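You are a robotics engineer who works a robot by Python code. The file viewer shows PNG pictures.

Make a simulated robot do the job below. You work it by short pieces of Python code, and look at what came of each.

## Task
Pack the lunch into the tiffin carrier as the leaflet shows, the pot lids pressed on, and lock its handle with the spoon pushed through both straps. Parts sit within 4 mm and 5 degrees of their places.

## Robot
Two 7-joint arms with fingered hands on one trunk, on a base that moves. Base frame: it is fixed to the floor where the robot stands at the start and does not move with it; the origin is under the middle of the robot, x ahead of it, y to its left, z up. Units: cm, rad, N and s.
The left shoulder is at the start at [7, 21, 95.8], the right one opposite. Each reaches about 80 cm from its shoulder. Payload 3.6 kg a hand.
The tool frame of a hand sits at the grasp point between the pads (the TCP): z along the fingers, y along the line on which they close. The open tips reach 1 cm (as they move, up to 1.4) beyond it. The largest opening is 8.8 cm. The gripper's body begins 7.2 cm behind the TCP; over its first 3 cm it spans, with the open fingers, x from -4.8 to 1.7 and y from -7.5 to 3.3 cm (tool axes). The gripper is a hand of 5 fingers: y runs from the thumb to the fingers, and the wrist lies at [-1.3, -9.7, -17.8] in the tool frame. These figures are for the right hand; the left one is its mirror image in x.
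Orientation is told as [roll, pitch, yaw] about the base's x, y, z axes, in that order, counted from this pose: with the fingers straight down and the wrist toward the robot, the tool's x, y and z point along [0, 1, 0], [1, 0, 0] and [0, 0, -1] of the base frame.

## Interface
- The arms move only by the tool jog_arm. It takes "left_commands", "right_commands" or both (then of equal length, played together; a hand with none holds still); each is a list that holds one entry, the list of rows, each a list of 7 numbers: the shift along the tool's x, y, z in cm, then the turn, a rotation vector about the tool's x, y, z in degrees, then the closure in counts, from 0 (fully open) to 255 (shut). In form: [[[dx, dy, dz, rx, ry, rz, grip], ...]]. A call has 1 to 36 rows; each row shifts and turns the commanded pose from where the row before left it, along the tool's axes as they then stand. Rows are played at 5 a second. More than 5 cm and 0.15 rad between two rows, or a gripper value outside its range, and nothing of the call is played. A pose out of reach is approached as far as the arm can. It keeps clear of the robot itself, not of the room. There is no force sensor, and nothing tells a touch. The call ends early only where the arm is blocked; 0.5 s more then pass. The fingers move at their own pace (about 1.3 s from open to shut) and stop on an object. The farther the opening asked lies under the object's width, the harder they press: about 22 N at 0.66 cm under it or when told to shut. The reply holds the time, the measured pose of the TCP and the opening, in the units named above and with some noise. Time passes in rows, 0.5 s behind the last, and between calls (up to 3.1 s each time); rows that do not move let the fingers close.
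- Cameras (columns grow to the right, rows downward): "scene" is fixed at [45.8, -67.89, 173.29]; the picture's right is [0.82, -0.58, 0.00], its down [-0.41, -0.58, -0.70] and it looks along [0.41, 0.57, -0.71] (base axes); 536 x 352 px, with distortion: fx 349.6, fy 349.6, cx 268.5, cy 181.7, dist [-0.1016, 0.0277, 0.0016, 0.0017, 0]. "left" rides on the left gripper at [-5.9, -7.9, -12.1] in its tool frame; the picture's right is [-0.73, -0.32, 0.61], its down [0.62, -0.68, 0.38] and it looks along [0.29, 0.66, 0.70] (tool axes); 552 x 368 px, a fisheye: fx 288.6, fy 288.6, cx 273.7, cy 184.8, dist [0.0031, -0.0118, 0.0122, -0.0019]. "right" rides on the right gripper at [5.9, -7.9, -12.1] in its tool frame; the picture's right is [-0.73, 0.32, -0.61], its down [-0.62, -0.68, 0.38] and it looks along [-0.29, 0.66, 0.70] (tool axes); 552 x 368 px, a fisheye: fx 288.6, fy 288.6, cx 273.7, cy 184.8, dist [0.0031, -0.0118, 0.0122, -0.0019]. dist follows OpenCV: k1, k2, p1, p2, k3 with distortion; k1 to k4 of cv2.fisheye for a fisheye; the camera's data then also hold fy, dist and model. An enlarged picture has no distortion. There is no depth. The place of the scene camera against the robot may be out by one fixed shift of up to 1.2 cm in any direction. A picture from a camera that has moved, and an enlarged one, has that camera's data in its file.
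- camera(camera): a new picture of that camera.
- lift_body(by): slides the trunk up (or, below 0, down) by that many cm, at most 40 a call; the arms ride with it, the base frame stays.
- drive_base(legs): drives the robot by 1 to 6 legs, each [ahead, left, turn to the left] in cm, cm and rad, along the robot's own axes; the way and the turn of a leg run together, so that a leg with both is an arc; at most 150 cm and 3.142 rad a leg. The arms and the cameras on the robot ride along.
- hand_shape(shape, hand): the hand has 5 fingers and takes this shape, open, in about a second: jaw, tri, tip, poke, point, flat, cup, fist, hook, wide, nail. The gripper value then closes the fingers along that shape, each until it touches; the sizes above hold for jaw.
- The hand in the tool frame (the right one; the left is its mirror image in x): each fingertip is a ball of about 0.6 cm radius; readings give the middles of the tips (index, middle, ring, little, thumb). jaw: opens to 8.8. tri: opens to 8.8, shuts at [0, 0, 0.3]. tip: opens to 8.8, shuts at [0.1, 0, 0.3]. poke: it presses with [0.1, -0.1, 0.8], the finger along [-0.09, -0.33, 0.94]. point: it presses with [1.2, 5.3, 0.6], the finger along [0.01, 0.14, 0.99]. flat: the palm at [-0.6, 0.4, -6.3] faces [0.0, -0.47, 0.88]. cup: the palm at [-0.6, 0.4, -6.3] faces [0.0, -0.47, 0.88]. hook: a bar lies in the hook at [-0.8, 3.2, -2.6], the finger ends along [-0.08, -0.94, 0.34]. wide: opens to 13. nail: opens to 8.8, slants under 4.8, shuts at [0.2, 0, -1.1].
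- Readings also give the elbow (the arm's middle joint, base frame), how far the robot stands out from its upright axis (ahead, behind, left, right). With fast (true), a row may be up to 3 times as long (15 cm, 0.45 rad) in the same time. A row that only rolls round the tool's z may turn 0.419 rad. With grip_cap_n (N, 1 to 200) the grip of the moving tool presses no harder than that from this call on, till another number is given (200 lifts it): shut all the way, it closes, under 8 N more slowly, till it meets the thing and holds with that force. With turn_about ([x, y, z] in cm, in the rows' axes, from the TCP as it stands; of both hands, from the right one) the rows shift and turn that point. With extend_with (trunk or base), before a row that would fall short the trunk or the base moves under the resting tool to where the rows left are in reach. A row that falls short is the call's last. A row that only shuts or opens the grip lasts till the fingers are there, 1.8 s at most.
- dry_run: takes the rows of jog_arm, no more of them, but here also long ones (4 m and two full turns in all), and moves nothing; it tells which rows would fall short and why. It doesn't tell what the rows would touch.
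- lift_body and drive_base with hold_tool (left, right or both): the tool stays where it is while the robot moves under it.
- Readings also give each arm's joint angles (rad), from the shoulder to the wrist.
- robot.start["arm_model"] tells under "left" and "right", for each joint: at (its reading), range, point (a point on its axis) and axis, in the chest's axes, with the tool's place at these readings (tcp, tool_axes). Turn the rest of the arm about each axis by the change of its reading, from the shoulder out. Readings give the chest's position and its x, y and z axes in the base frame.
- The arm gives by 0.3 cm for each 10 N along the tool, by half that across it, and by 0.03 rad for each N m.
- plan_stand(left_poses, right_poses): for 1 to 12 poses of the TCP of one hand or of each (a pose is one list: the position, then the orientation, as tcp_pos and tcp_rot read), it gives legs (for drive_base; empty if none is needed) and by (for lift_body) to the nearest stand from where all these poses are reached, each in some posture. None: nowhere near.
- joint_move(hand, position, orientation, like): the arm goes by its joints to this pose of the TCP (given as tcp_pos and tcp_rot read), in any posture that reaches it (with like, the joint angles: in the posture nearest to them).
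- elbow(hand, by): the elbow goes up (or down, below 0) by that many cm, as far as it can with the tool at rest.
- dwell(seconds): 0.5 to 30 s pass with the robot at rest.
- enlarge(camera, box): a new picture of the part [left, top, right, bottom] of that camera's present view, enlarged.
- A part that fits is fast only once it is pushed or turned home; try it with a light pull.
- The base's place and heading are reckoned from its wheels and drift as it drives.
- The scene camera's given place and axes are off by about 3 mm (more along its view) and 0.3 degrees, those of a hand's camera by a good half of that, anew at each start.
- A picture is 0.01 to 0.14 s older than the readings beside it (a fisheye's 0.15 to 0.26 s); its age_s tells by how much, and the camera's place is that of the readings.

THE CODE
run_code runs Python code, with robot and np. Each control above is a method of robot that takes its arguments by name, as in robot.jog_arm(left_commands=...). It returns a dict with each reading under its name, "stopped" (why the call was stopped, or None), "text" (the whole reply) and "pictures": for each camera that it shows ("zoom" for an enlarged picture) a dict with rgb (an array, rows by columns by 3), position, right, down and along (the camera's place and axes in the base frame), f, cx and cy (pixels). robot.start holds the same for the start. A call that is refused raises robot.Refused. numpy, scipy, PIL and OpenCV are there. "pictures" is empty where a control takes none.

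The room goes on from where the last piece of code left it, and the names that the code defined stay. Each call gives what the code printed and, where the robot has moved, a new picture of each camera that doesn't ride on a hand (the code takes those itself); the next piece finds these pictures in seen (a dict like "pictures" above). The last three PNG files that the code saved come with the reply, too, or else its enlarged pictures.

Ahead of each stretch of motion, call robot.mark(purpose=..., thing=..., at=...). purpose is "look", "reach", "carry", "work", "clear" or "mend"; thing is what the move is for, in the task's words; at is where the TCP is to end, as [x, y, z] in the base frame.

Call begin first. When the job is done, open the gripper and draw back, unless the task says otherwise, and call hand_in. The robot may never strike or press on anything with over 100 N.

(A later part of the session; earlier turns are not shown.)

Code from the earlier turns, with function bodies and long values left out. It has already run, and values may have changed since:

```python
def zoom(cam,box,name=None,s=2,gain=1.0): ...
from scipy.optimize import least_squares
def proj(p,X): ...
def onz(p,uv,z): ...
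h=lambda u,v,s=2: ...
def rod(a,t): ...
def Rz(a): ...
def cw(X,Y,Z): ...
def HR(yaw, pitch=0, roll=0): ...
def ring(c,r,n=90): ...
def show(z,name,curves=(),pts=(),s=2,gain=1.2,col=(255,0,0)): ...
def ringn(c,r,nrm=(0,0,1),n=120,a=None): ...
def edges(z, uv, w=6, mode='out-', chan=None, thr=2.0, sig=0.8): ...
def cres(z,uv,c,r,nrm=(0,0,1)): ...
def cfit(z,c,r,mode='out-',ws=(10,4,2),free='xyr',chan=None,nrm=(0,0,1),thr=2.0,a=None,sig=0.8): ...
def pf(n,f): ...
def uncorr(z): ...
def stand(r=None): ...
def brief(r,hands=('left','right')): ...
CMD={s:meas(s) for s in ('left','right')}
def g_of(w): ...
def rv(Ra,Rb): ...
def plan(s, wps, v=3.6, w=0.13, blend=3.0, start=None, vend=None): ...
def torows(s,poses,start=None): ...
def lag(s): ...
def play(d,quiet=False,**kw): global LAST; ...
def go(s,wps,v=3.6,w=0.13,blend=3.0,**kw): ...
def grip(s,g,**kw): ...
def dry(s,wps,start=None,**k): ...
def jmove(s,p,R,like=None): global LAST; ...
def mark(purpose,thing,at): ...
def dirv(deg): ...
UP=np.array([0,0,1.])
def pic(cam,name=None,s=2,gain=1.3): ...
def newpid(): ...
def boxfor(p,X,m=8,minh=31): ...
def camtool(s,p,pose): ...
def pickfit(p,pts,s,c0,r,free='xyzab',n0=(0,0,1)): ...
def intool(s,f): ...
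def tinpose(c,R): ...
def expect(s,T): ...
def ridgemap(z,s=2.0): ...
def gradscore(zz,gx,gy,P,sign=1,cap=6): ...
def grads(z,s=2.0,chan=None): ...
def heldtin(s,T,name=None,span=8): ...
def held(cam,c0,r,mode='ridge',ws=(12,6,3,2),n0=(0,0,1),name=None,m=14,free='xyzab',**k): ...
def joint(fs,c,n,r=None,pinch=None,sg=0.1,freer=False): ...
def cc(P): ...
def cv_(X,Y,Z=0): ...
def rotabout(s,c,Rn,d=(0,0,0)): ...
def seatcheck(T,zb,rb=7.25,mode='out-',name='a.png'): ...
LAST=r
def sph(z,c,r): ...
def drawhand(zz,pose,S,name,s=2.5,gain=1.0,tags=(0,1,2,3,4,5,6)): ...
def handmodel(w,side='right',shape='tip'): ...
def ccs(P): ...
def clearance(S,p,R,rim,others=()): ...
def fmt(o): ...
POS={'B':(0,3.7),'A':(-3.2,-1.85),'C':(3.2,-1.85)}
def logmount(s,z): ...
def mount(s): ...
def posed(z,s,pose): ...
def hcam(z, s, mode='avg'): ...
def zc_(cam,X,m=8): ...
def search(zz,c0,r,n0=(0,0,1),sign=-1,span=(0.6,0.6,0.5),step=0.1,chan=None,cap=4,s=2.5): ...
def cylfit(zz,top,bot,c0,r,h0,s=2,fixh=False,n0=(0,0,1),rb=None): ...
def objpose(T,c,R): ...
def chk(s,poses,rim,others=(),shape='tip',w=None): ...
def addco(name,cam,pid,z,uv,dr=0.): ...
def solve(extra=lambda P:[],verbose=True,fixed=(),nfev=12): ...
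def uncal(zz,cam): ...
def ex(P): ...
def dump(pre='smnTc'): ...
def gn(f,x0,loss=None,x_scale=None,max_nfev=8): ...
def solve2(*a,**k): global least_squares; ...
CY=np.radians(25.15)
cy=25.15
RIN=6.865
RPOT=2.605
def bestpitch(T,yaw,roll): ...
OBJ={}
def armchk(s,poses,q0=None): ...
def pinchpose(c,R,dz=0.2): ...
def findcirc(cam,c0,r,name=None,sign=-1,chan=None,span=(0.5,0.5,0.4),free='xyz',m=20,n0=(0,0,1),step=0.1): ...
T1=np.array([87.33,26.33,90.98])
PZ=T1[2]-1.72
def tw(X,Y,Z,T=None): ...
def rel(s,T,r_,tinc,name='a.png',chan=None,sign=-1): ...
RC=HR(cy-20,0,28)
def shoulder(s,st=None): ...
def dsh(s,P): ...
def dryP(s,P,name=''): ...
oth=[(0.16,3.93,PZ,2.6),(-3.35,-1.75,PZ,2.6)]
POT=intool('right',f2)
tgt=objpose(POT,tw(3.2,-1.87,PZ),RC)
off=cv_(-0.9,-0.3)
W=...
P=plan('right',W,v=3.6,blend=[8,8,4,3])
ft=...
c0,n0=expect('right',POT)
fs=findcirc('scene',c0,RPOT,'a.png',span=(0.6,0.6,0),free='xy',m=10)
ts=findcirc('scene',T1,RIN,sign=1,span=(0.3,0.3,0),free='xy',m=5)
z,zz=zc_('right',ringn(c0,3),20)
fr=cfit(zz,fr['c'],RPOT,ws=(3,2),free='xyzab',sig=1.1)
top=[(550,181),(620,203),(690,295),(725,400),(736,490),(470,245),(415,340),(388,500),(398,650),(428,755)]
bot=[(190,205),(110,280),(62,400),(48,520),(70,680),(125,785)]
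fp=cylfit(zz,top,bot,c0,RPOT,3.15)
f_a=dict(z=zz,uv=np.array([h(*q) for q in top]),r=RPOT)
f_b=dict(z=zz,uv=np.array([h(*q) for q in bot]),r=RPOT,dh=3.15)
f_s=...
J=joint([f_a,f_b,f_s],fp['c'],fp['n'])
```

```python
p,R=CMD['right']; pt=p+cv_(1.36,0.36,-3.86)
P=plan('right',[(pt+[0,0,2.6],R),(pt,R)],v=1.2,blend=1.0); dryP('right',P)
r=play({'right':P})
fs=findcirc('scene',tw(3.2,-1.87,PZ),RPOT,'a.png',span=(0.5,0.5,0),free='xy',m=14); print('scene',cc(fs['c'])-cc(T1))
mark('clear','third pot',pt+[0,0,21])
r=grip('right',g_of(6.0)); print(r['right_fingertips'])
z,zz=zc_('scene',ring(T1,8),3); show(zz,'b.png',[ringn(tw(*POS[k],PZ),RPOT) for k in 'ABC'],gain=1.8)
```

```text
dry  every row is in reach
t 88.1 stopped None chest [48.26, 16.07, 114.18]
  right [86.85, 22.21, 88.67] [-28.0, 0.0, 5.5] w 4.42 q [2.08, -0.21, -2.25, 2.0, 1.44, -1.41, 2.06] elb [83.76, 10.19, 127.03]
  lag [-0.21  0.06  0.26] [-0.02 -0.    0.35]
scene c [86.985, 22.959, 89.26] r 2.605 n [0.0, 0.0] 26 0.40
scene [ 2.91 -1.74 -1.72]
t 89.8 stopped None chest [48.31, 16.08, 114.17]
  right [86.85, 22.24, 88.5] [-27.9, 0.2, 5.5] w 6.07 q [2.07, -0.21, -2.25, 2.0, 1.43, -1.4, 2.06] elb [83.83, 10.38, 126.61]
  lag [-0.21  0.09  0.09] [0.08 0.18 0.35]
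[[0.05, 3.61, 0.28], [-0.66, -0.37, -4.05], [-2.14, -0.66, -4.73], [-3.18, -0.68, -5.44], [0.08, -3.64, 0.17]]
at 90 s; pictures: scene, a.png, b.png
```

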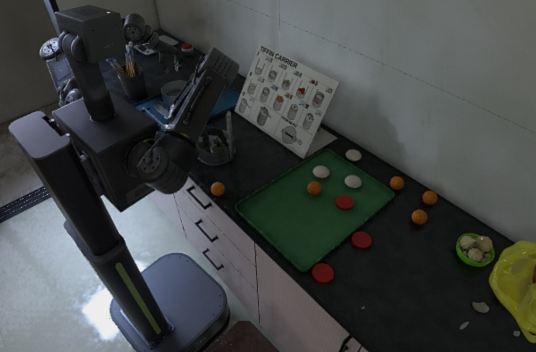

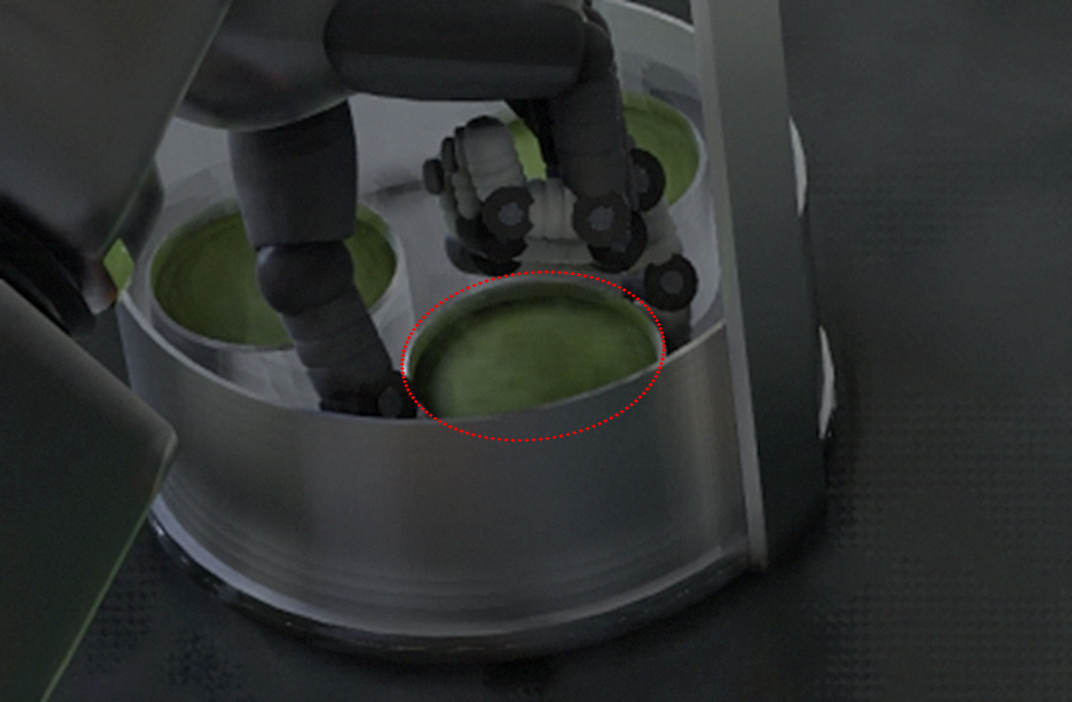

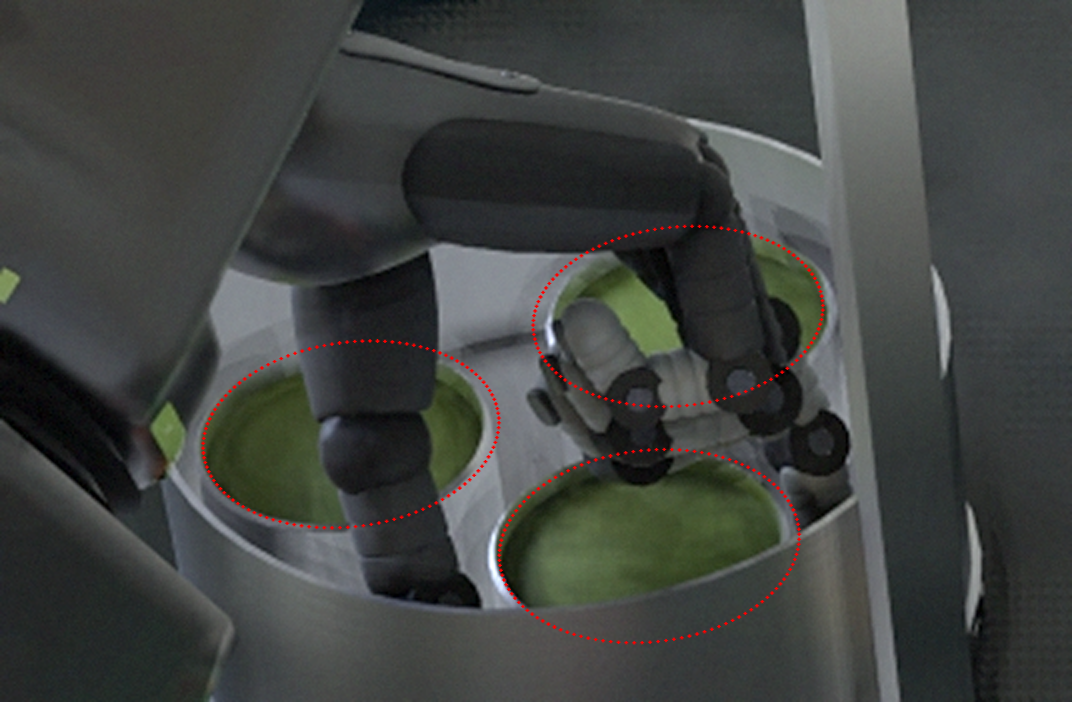

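```python
RLID=2.91; RED=(1,-0.5,-0.5)
Rl=HR(80,0,40); RB=HR(cy+79,0,40)
gl=pinchpose(OBJ['lid1']-0.33*UP,Rl,0.28); p,R=CMD['right']
W=[(p+[0,0,4],R),(p+off+[0,0,21],R),(cw(12,0,111),HR(20,0,28),g_of(7)),(np.array([105,-8,103.]),HR(55,0,35),g_of(7.6)),(gl+[0,0,4.5],Rl,g_of(7.6))]
P=plan('right',W,v=3.8,w=0.14,blend=[1.5,2.5,4,7]); chk('right',P,91,w=6.1); dsh('right',P)
if dryP('right',P):
    mark('reach','first pot lid',gl); r=play({'right':P})
    fl=findcirc('right',OBJ['lid1'],RLID,'a.png',chan=(1,0,0),m=30)
    z,zz=zc_('left',ring(T1,7.2),3); zLp=zz; show(zz,'b.png',[ringn(tw(*POS[k],PZ),RPOT) for k in 'ABC'],gain=1.5)
    z,zz=zc_('scene',ring(T1,8),3); zSp=zz; show(zz,'c.png',[ringn(tw(*POS[k],PZ),RPOT) for k in 'ABC'],gain=1.8)
```

```text
clear: strap 0.19(1) wall 0.46(2) floor 4.21
wrist-shoulder 29.0..45.6
dry  every row is in reach
t 95.6 stopped None chest [48.27, 15.77, 114.55]
  right [107.86, -21.26, 90.75] [-40.0, 0.0, 79.9] w 7.58 q [2.02, 1.58, -2.3, 1.62, 2.27, -0.54, -1.88] elb [68.0, -33.07, 113.77]
  lag [ 0.03 -0.04 -0.33] [-0.01 -0.05 -0.13]
right c [108.165, -20.666, 86.609] r 2.910 n [0.0, 0.0] 118 0.17
at 96 s; pictures: scene, a.png, b.png, c.png
```

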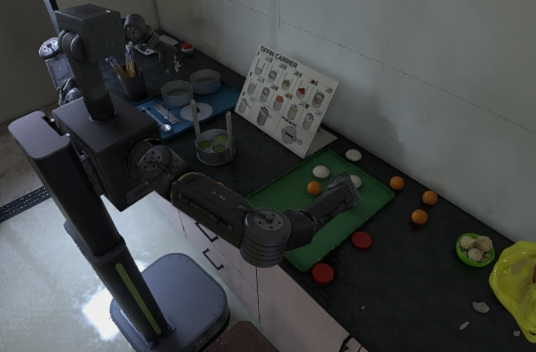

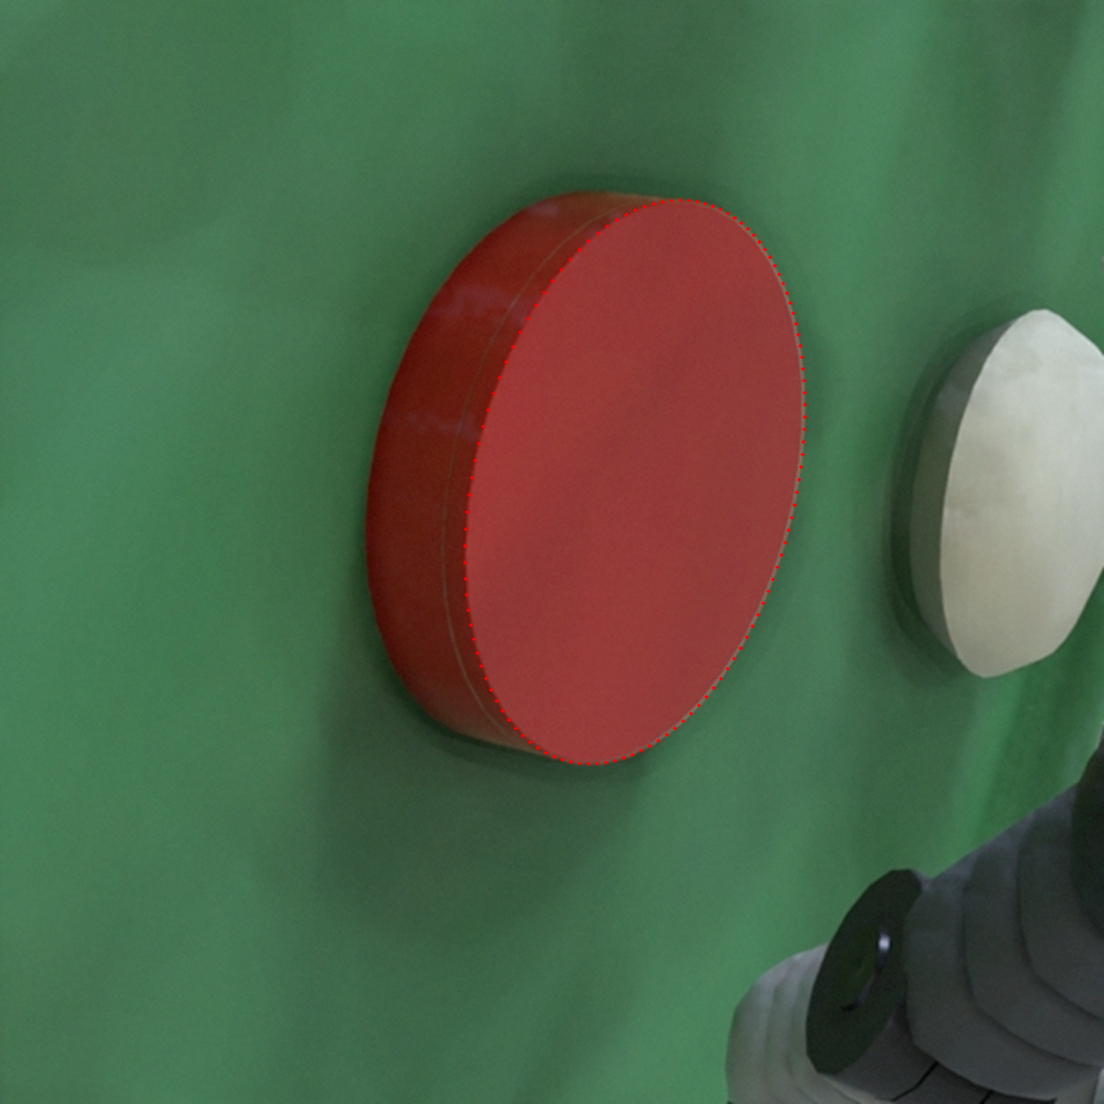

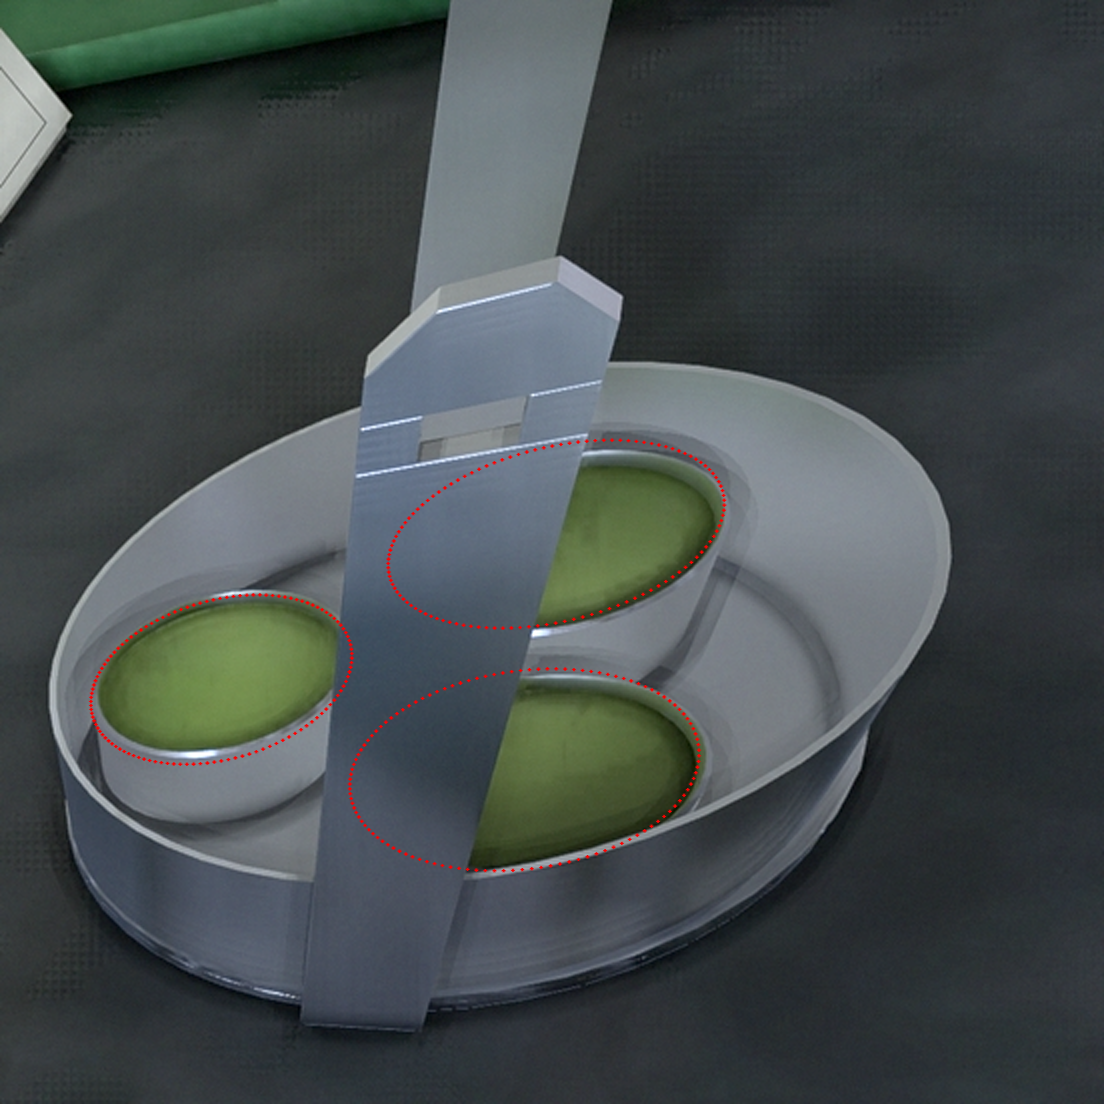

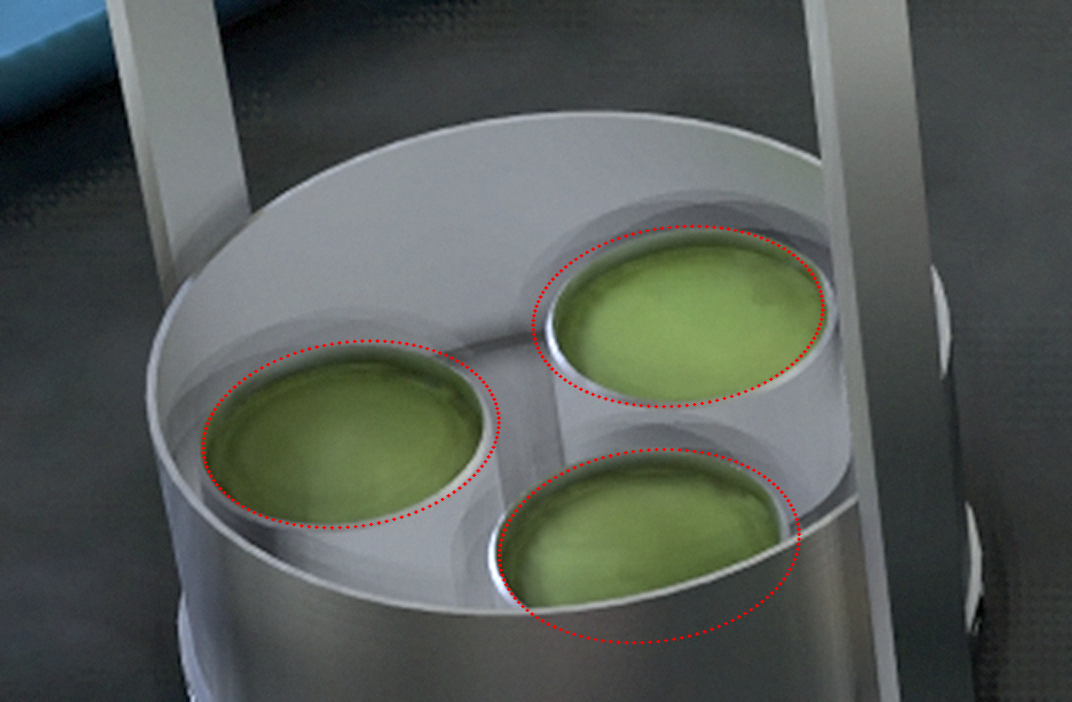

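```python
GREEN=(0,1,-1); RG=2.44
PT3={}
for k in 'ABC':
    fs_=[]
    for zz in (zSp,zLp):
        c=search(zz,tw(*POS[k],PZ),RG,sign=-1,span=(0.4,0.4,0),step=0.05,chan=GREEN); f=cfit(zz,c,RG,ws=(3,2),free='xy',chan=GREEN); f['z']=zz; fs_.append(f); print(k,cc(f['c'])-cc(T1),f['k'],round(f['e'],2))
    PT3[k]=(fs_[0]['c']+fs_[1]['c'])/2
for zz in (zSp,zLp):
    f=cfit(zz,T1,RIN,mode='out+',ws=(6,3,2),free='xy'); print('tin',cc(f['c'])-cc(T1))
gl=pinchpose(fl['c']-0.33*UP,Rl,0.28)
r=go('right',[(gl+[0,0,1.0],Rl,g_of(7.2))],v=2)
fl=findcirc('right',fl['c'],RLID,'a.png',chan=(1,0,0),m=40,span=(0.3,0.3,0.3)); print(r['right_fingertips'])
```

```text
A [-3.29 -1.99 -1.72] 52 0.32
A [-3.3  -2.12 -1.72] 51 0.27
B [ 0.15  3.79 -1.72] 56 0.34
B [ 0.24  3.76 -1.72] 93 0.4
C [ 2.93 -1.77 -1.72] 53 0.38
C [ 2.96 -2.02 -1.72] 60 0.26
tin [ 0.01 -0.    0.  ]
tin [-0.13 -0.    0.  ]
t 96.8 stopped None chest [48.31, 15.82, 113.91]
  right [107.78, -20.57, 87.38] [-40.0, 0.0, 79.9] w 7.25 q [1.94, 1.53, -2.34, 1.61, 2.42, -0.44, -2.01] elb [69.19, -32.61, 113.08]
  lag [-0.21  0.06 -0.11] [-0.01 -0.05 -0.13]
right c [108.37, -20.919, 86.601] r 2.910 n [0.0, 0.0] 97 0.19
[[0.0, 4.16, 0.4], [-0.66, -0.37, -4.05], [-2.04, -0.58, -4.64], [-3.13, -0.68, -5.16], [0.06, -4.27, 0.19]]
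at 97 s; pictures: scene, a.png
```

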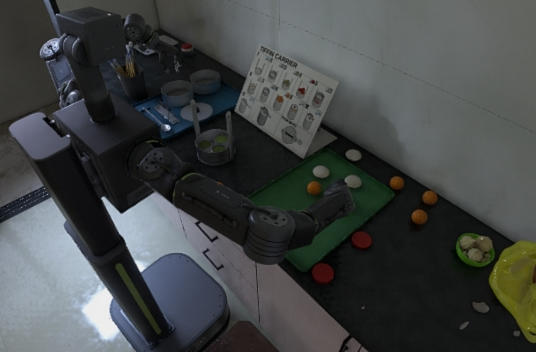

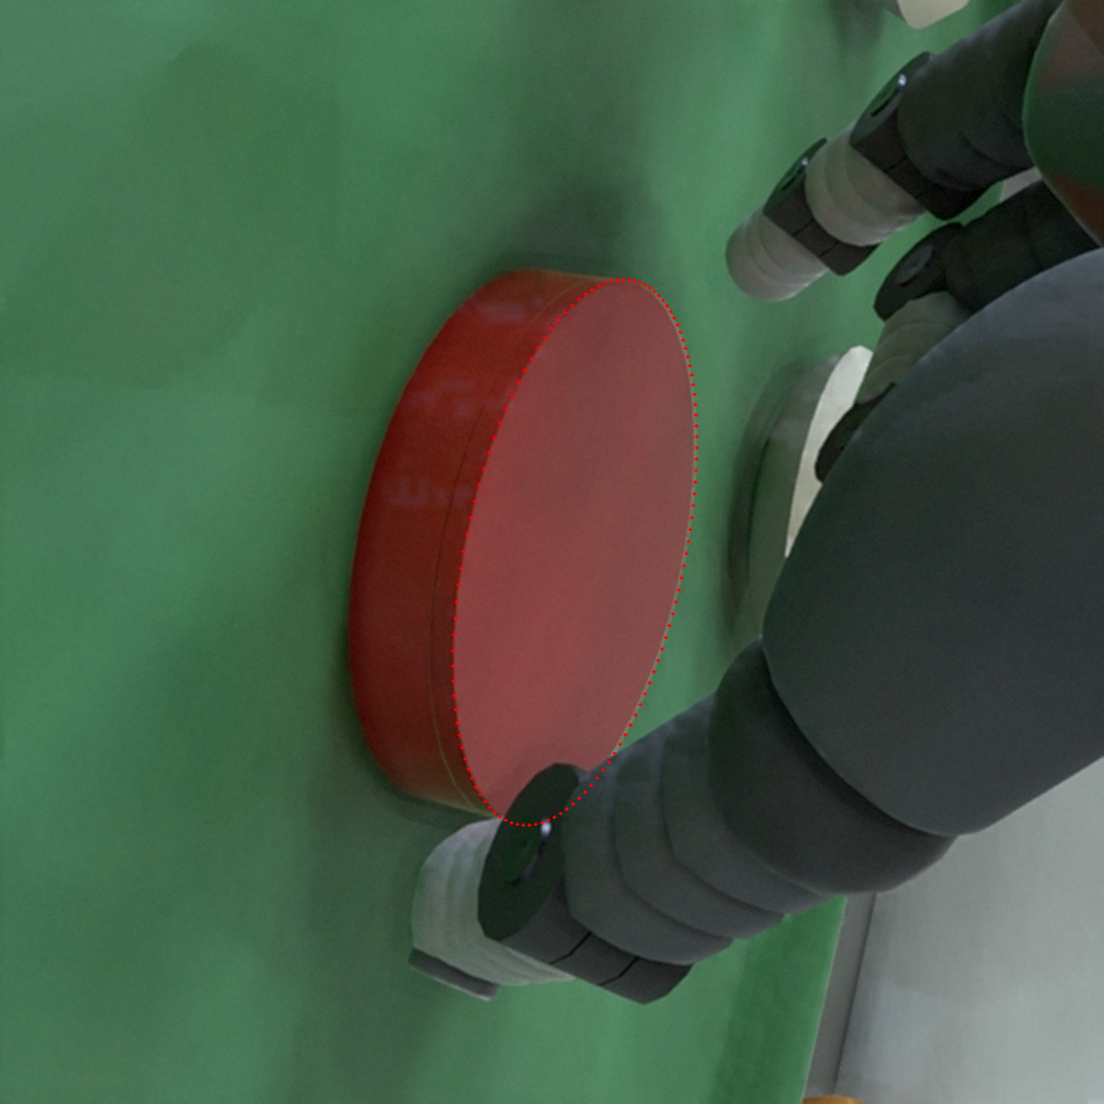

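```python
gl=pinchpose(fl['c']-0.31*UP,Rl,0.28); print(gl)
r=go('right',[(gl,Rl,g_of(7.0))],v=1.2)
mark('carry','first pot lid',PT3['B'])
r=grip('right',255); print(r['right_fingertips'])
r=go('right',[(gl+[0,0,4],Rl)],v=2.5); print(r['right_fingertips'])
def lidfit(c0,n0=(0,0,1),name=None,s='right',span=(0.4,0.4,0.4)):
    z,zz=zc_(s,ringn(c0,RLID+0.4,n0),28); c=search(zz,c0,RLID,n0,-1,span,0.1,(1,0,0))
    f=cfit(zz,c,RLID,ws=(12,6,3,2),free='xyzab',chan=(1,0,0),sig=1.1,nrm=n0); f['z']=zz
    b=f['c']-1.1*f['n']; uv=edges(zz,proj(zz,ringn(b,RLID,f['n'])),8,'out-',(1,-1,0),1.5)
    if len(uv)>10:
        e=cres(zz,uv,b,RLID,f['n']); P=np.array([onz(zz,u,b[2]) for u in uv]); near=((P-b)@(zz['position']-b))[:]>0.35*RLID*np.linalg.norm((zz['position']-b)[:2]); uv=uv[near&(np.abs(e)<7)]
        g=cylfit(zz,f['uv'],uv,f['c'],RLID,1.1,s=0,n0=f['n']); g['z']=zz; g['uv']=f['uv']; g['uvb']=uv; pf('lid top',f); pf('lid cyl h=%.2f'%g['h'],g); f=g
    if name: show(zz,name,[ringn(f['c'],RLID,f['n']),ringn(f['c']-1.1*f['n'],RLID,f['n'])[::2]],gain=1.4,col=(255,255,0))
    return f
fl=lidfit(fl['c']+4*UP,name='a.png'); LID=intool('right',fl); print(LID)
```

```text
[108.19 -20.89  86.51]
t 97.7 stopped None chest [48.32, 15.81, 113.91]
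  right [108.02, -20.64, 86.41] [-40.0, 0.0, 79.9] w 7.02 q [1.9, 1.51, -2.34, 1.58, 2.52, -0.42, -2.11] elb [69.57, -32.53, 113.21]
  lag [-0.17  0.25 -0.1 ] [-0.01 -0.05 -0.13]
t 99.4 stopped None chest [48.32, 15.82, 113.91]
  right [108.02, -20.62, 86.41] [-40.0, 0.0, 79.9] w 5.16 q [1.9, 1.51, -2.34, 1.58, 2.52, -0.42, -2.11] elb [69.89, -32.16, 113.67]
  lag [-0.17  0.27 -0.1 ] [-0.01 -0.05 -0.13]
[[-0.06, 3.08, 0.31], [-0.68, -0.46, -4.47], [-2.05, -0.57, -5.11], [-3.03, -0.67, -5.53], [0.0, -3.15, 0.31]]
t 100.5 stopped None chest [48.32, 15.82, 113.91]
  right [108.19, -20.79, 90.62] [-40.0, 0.1, 79.9] w 5.12 q [1.99, 1.57, -2.27, 1.62, 2.26, -0.53, -1.85] elb [67.99, -32.86, 113.4]
  lag [-0.    0.1   0.11] [-0.06  0.02 -0.13]
[[-0.06, 3.08, 0.39], [-0.67, -0.19, -4.85], [-2.13, -0.44, -5.48], [-3.08, -0.49, -6.04], [0.0, -3.15, 0.31]]
lid top c [108.331, -20.676, 90.661] r 2.910 n [-0.001, 0.005] 61 0.18
lid cyl h=1.12 c [108.327, -20.686, 90.665] r 2.910 n [0.0, 0.004] 106 0.19
(array([-0.18,  0.22, -0.06]), array([-0.64,  0.  , -0.77]))
at 100 s; pictures: scene, a.png
```

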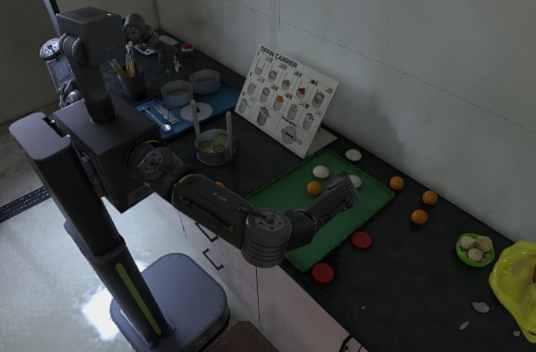

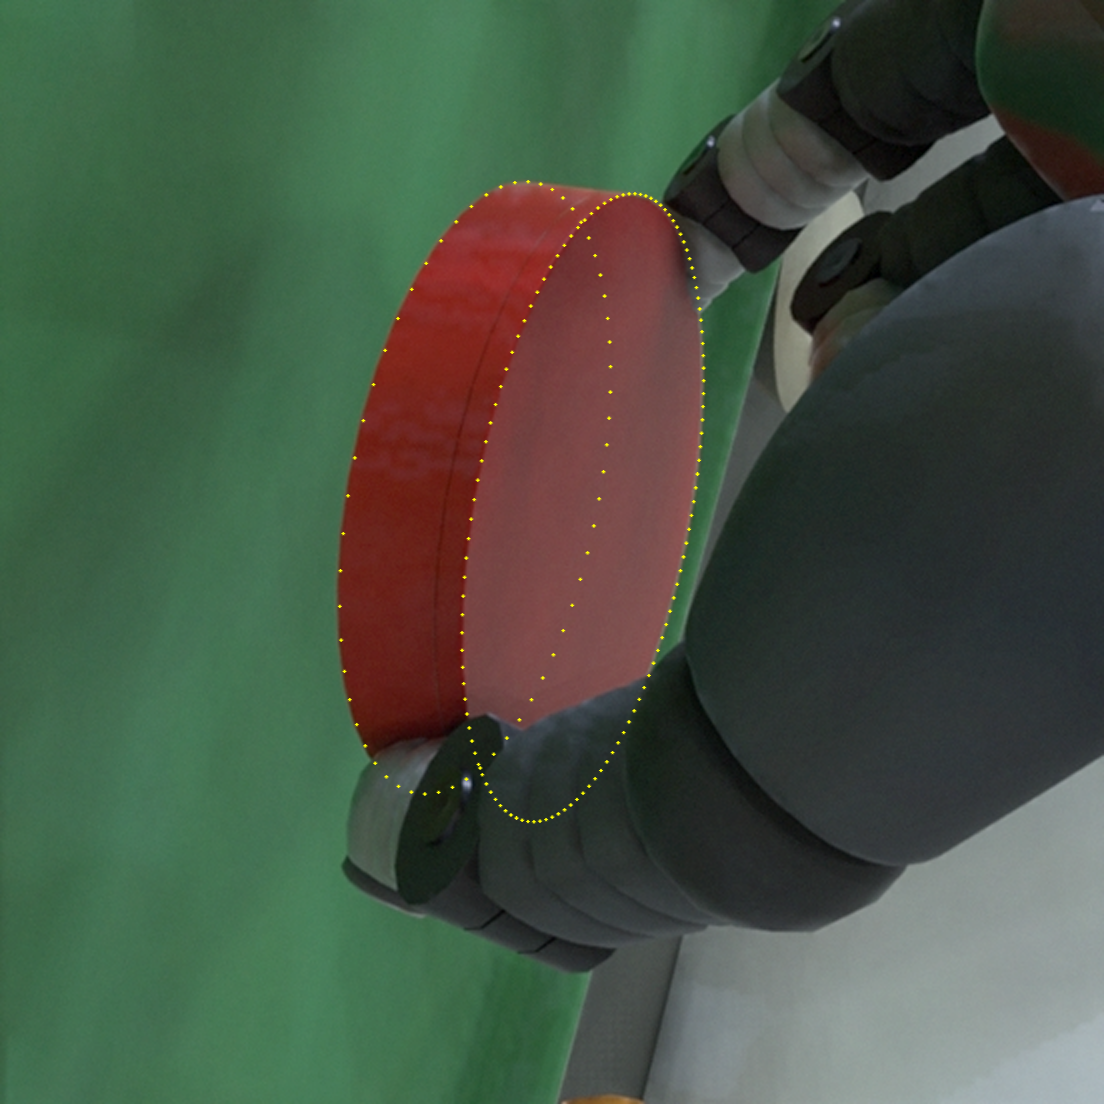

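```python
tgt=objpose(LID,PT3['B']+0.25*UP,RB); hov=tgt+cv_(0,-0.4,3.3)
oth=[(*cc(PT3[k])[:2],PZ,2.6) for k in 'AC']
W=[(np.array([105,-6,104.]),HR(90,0,40)),(cw(11,3,109.5),RB),(tgt+cv_(0,-0.4,19.5),RB),(hov,RB,None,2.6)]
P=plan('right',W,v=3.6,blend=[7,4,3]); chk('right',P,91,oth,w=5.6); dsh('right',P)
if dryP('right',P):
    r=play({'right':P})
    def lidpot(T,k,names=('a.png','b.png'),potc=None):
        c0,n0=expect('right',T); fl=lidfit(c0,n0,span=(0.2,0.2,0.2)); pc=PT3[k] if potc is None else potc
        z,zz=zc_('right',np.r_[ring(pc,3),ring(c0,3)],12); c=search(zz,pc,RG,sign=-1,span=(0.5,0.5,0.4),chan=GREEN); fp=cfit(zz,c,RG,ws=(6,3,2),free='xyz',chan=GREEN,sig=1.1); fp['z']=zz; pf('pot',fp)
        show(zz,names[0],[ringn(fp['c'],RG),ringn(fp['c'],RPOT),ringn(fl['c'],RLID,fl['n'])],gain=1.5,col=(255,255,0))
        print('R: lid bottom - pot',cc(fl['c']-1.12*fl['n'])-cc(fp['c']),'pot - prior',cc(fp['c'])-cc(pc))
        z,zz=zc_('left',np.r_[ring(pc,3.5),ring(c0,3.5)],6); show(zz,names[1],[ringn(pc,RPOT),ringn(fl['c'],RLID,fl['n'])],gain=1.5,col=(255,255,0))
        return fl,fp,zz
    fl,fp,zL=lidpot(LID,'B')
```

```text
clear: strap 0.91(4) wall 1.66(0) other 3.25(2) floor 5.99
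wrist-shoulder 30.1..45.1
dry  every row is in reach
t 106.4 stopped None chest [48.35, 15.79, 113.96]
  right [90.28, 27.64, 92.49] [-39.9, 0.1, 103.9] w 5.1 q [1.7, 0.55, -1.96, 2.26, 0.51, -0.78, 0.39] elb [88.88, -11.56, 116.49]
  lag [-0.15  0.29 -0.16] [-0.07  0.05 -0.22]
lid top c [90.445, 27.508, 92.875] r 2.910 n [0.039, 0.009] 57 0.20
lid cyl h=1.13 c [90.533, 27.637, 92.815] r 2.910 n [0.041, 0.004] 99 0.33
pot c [90.807, 27.133, 89.704] r 2.440 n [0.0, 0.0] 69 0.22
R: lid bottom - pot [-0.59 -0.08  1.99] pot - prior [ 0.56 -0.29  0.44]
at 106 s; pictures: scene, a.png, b.png
```

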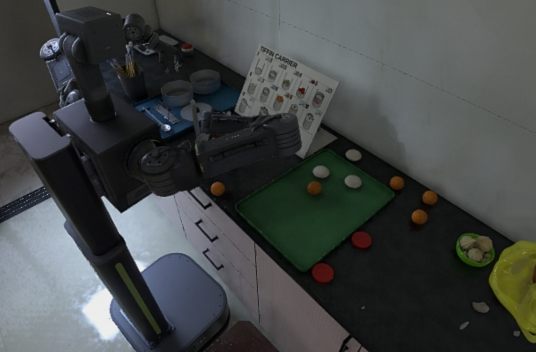

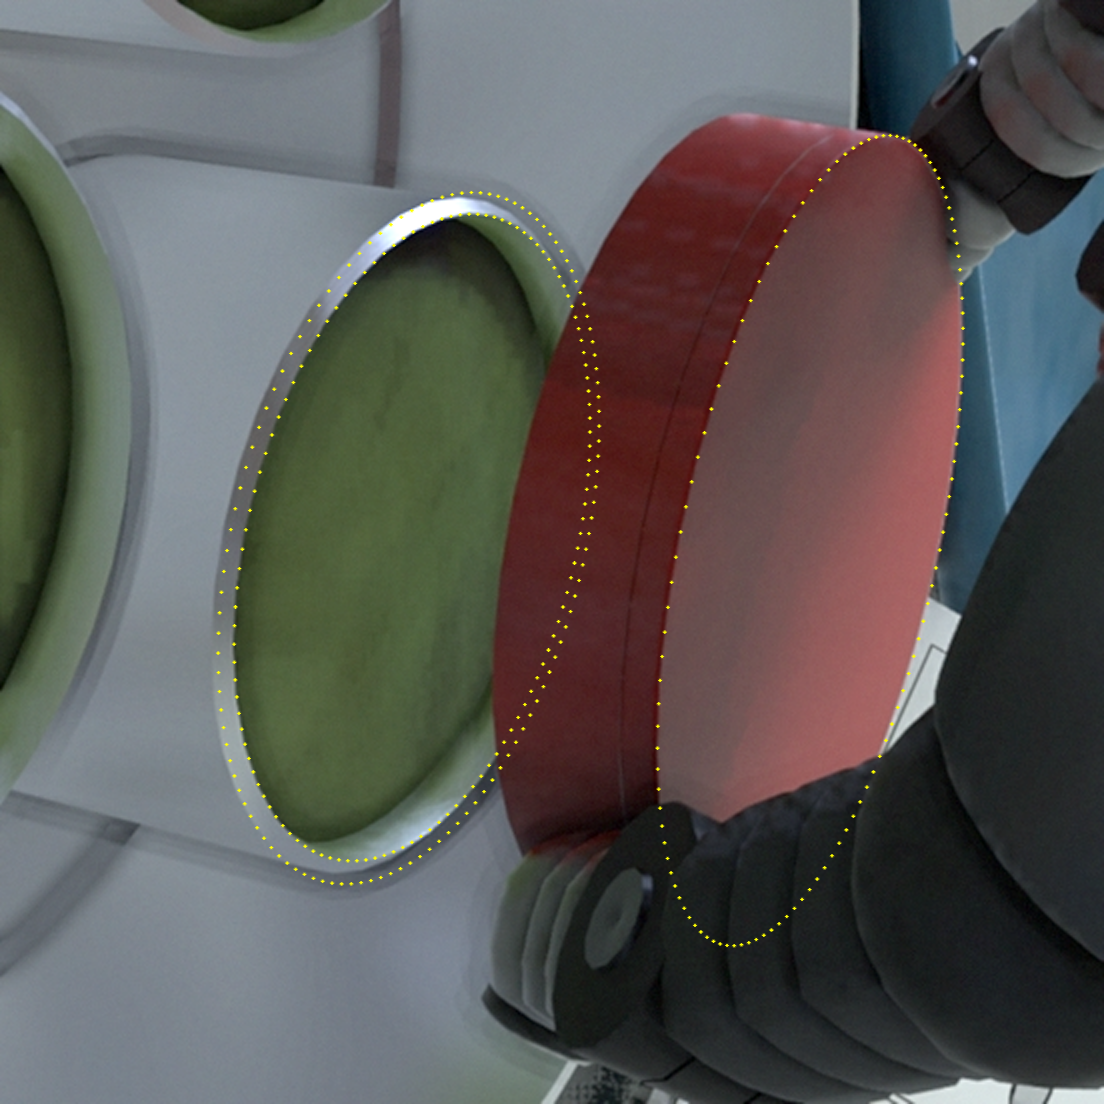

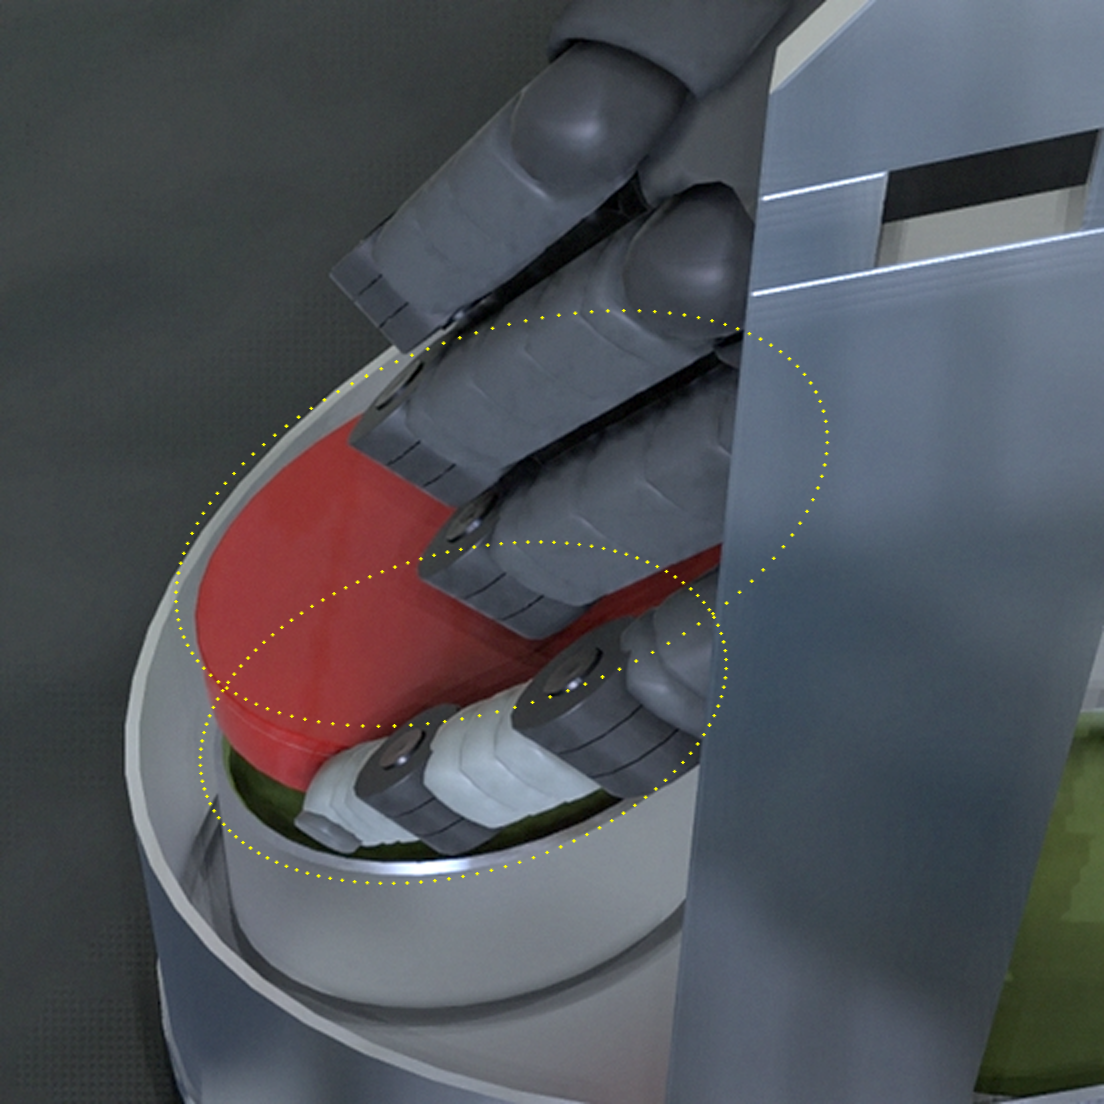

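```python
def H_(pts,s=2): return np.array([h(*q,s) for q in pts])
def reljoint(obs,A0,nA,B0,verbose=True):
    # obs: (picture, uv, 'A'/'B', radius, depth below centre, camera index); A may tilt, B is level
    nc=max(o[5] for o in obs)
    def F(x):
        n=np.array([x[3],x[4],1]); n/=np.linalg.norm(n); out=[]
        for z,uv,w,r_,dh,ic in obs:
            off=np.zeros(3) if ic==0 else x[8+3*(ic-1):11+3*(ic-1)]
            e=cres(z,uv,x[:3]-dh*n+off,r_,n) if w=='A' else cres(z,uv,x[5:8]-dh*UP+off,r_)
            out.append(e/0.7*min(1,np.sqrt(15/len(uv))))
        return np.concatenate(out+[x[8:]/0.25])
    o=least_squares(F,np.r_[A0,nA[0]/nA[2],nA[1]/nA[2],B0,np.zeros(3*nc)],loss='soft_l1'); x=o.x; n=np.array([x[3],x[4],1]); n/=np.linalg.norm(n)
    C=np.linalg.inv(o.jac.T@o.jac); D=np.zeros((3,len(x))); D[:,:3]=np.eye(3); D[:,5:8]=-np.eye(3)
    if verbose: print('rel',cc(x[:3])-cc(x[5:8]),'n',(n@Rz(CY))[[1,0]]*[-1,1],'sd',np.sqrt(np.diag(D@C@D.T)).round(3),'off',x[8:],'rms %.2f'%o.fun.std())
    return x[:3],n,x[5:8]
potR=H_([(460,196),(400,217),(350,262),(290,345),(240,465),(217,600),(218,720),(250,820),(290,858),(335,871),(400,855),(470,795),(530,222),(575,285)])
o1=[(fl['z'],fl['uv'],'A',RLID,0,0),(fl['z'],fl['uvb'],'A',RLID,1.12,0),(fp['z'],potR,'B',RPOT,0,0)]
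A,n,B=reljoint(o1,fl['c'],fl['n'],PT3['B']); print(cc(B)-cc(PT3['B']))
lidL=H_([(360,415),(300,452),(240,510),(203,575),(196,630),(215,690),(260,725),(330,743)]); lidLb=H_([(240,752),(270,778),(305,792)])
potL=H_([(213,745),(222,795),(255,838),(320,867),(400,877),(480,870),(560,845),(620,815)])
o2=o1+[(zL,lidL,'A',RLID,0,1),(zL,lidLb,'A',RLID,1.12,1),(zL,potL,'B',RPOT,0,1)]
A,n,B=reljoint(o2,A,n,B)
show(fp['z'],'a.png',[ringn(B,RPOT),ringn(A,RLID,n)],gain=1.5,col=(255,255,0))
```

```text
rel [-0.43 -0.33  3.34] n [0.01 0.04] sd [0.03 0.04 0.03] off [] rms 0.61
[ 0.46 -0.06  0.24]
rel [-0.38 -0.43  3.4 ] n [0.01 0.04] sd [0.01 0.01 0.01] off [-0.2   0.22 -0.31] rms 0.72
at 106 s; pictures: a.png
```

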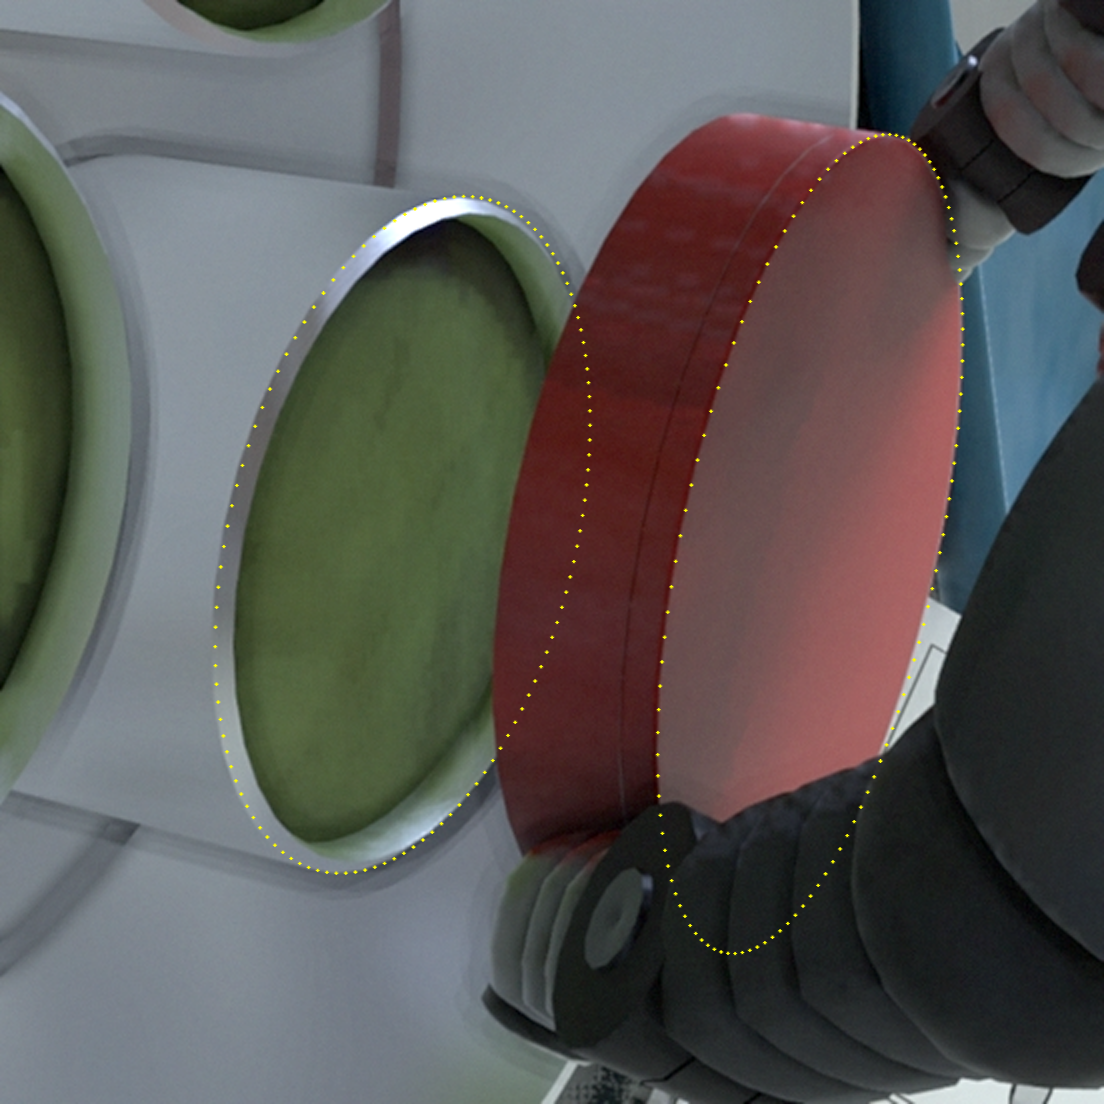

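```python
ft=findcirc('right',T1+(B-PT3['B']),RIN,sign=1,span=(0.3,0.3,0.3),m=5); 
A1,n1,B1=reljoint(o1,A,n,B,False); RELB=(A1-np.array([0,0,0]))-(A-B)-ft['c']; print('pot rel tin',cc(ft['c']+RELB)-cc(ft['c']))
def level(R,n): ax=np.cross(n,UP); return rod(ax,np.arcsin(np.linalg.norm(ax)))@R if np.linalg.norm(ax)>1e-4 else R
p,R=CMD['right']; Rn=level(R,n); LID=intool('right',dict(c=A1,n=n))
d=cv_(0.39,0.40,1.45-3.38); pt=rotabout('right',A1,Rn,d)
r=go('right',[(pt-cv_(0,0.2,-0.4),Rn),(pt,Rn)],v=0.9,blend=0.3)
c0,n0=expect('right',LID); fl=lidfit(c0,n0,span=(0.2,0.2,0.2))
ft2=findcirc('right',ft['c'],RIN,sign=1,span=(0.3,0.3,0.3),m=5); B2=ft2['c']+RELB; print('rel',cc(fl['c'])-cc(B2),'tin moved',cc(ft2['c'])-cc(ft['c']))
z,zR=zc_('right',np.r_[ring(B2-2*UP,3),ring(c0,3)],12); show(zR,'a.png',[ringn(B2,RPOT)[::2],ringn(B2-3.15*UP,RPOT)[::2]],gain=1.5,col=(255,255,0))
z,zL=zc_('left',np.r_[ring(PT3['B']-2*UP,3.5),ring(c0,3.5)],6); show(zL,'b.png',gain=1.5)
```

```text
right c [87.598, 26.091, 91.041] r 6.865 n [0.0, 0.0] 71 0.20
pot rel tin [ 0.27  3.67 -1.6 ]
t 107.5 stopped None chest [48.36, 15.8, 113.96]
  right [90.91, 27.49, 90.65] [-42.1, 0.1, 104.0] w 5.1 q [1.62, 0.56, -1.96, 2.25, 0.39, -0.79, 0.39] elb [88.8, -11.75, 114.33]
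  lag [-0.05  0.32 -0.07] [-0.11  0.18 -0.1 ]
lid top c [91.019, 27.387, 90.915] r 2.910 n [0.003, -0.002] 64 0.17
lid cyl h=1.14 c [91.074, 27.461, 90.884] r 2.910 n [0.002, -0.005] 107 0.30
right c [87.583, 26.227, 90.856] r 6.865 n [0.0, 0.0] 79 0.44
rel [0.1  0.01 1.63] tin moved [-0.13  0.04 -0.18]
at 108 s; pictures: scene, a.png, b.png
```

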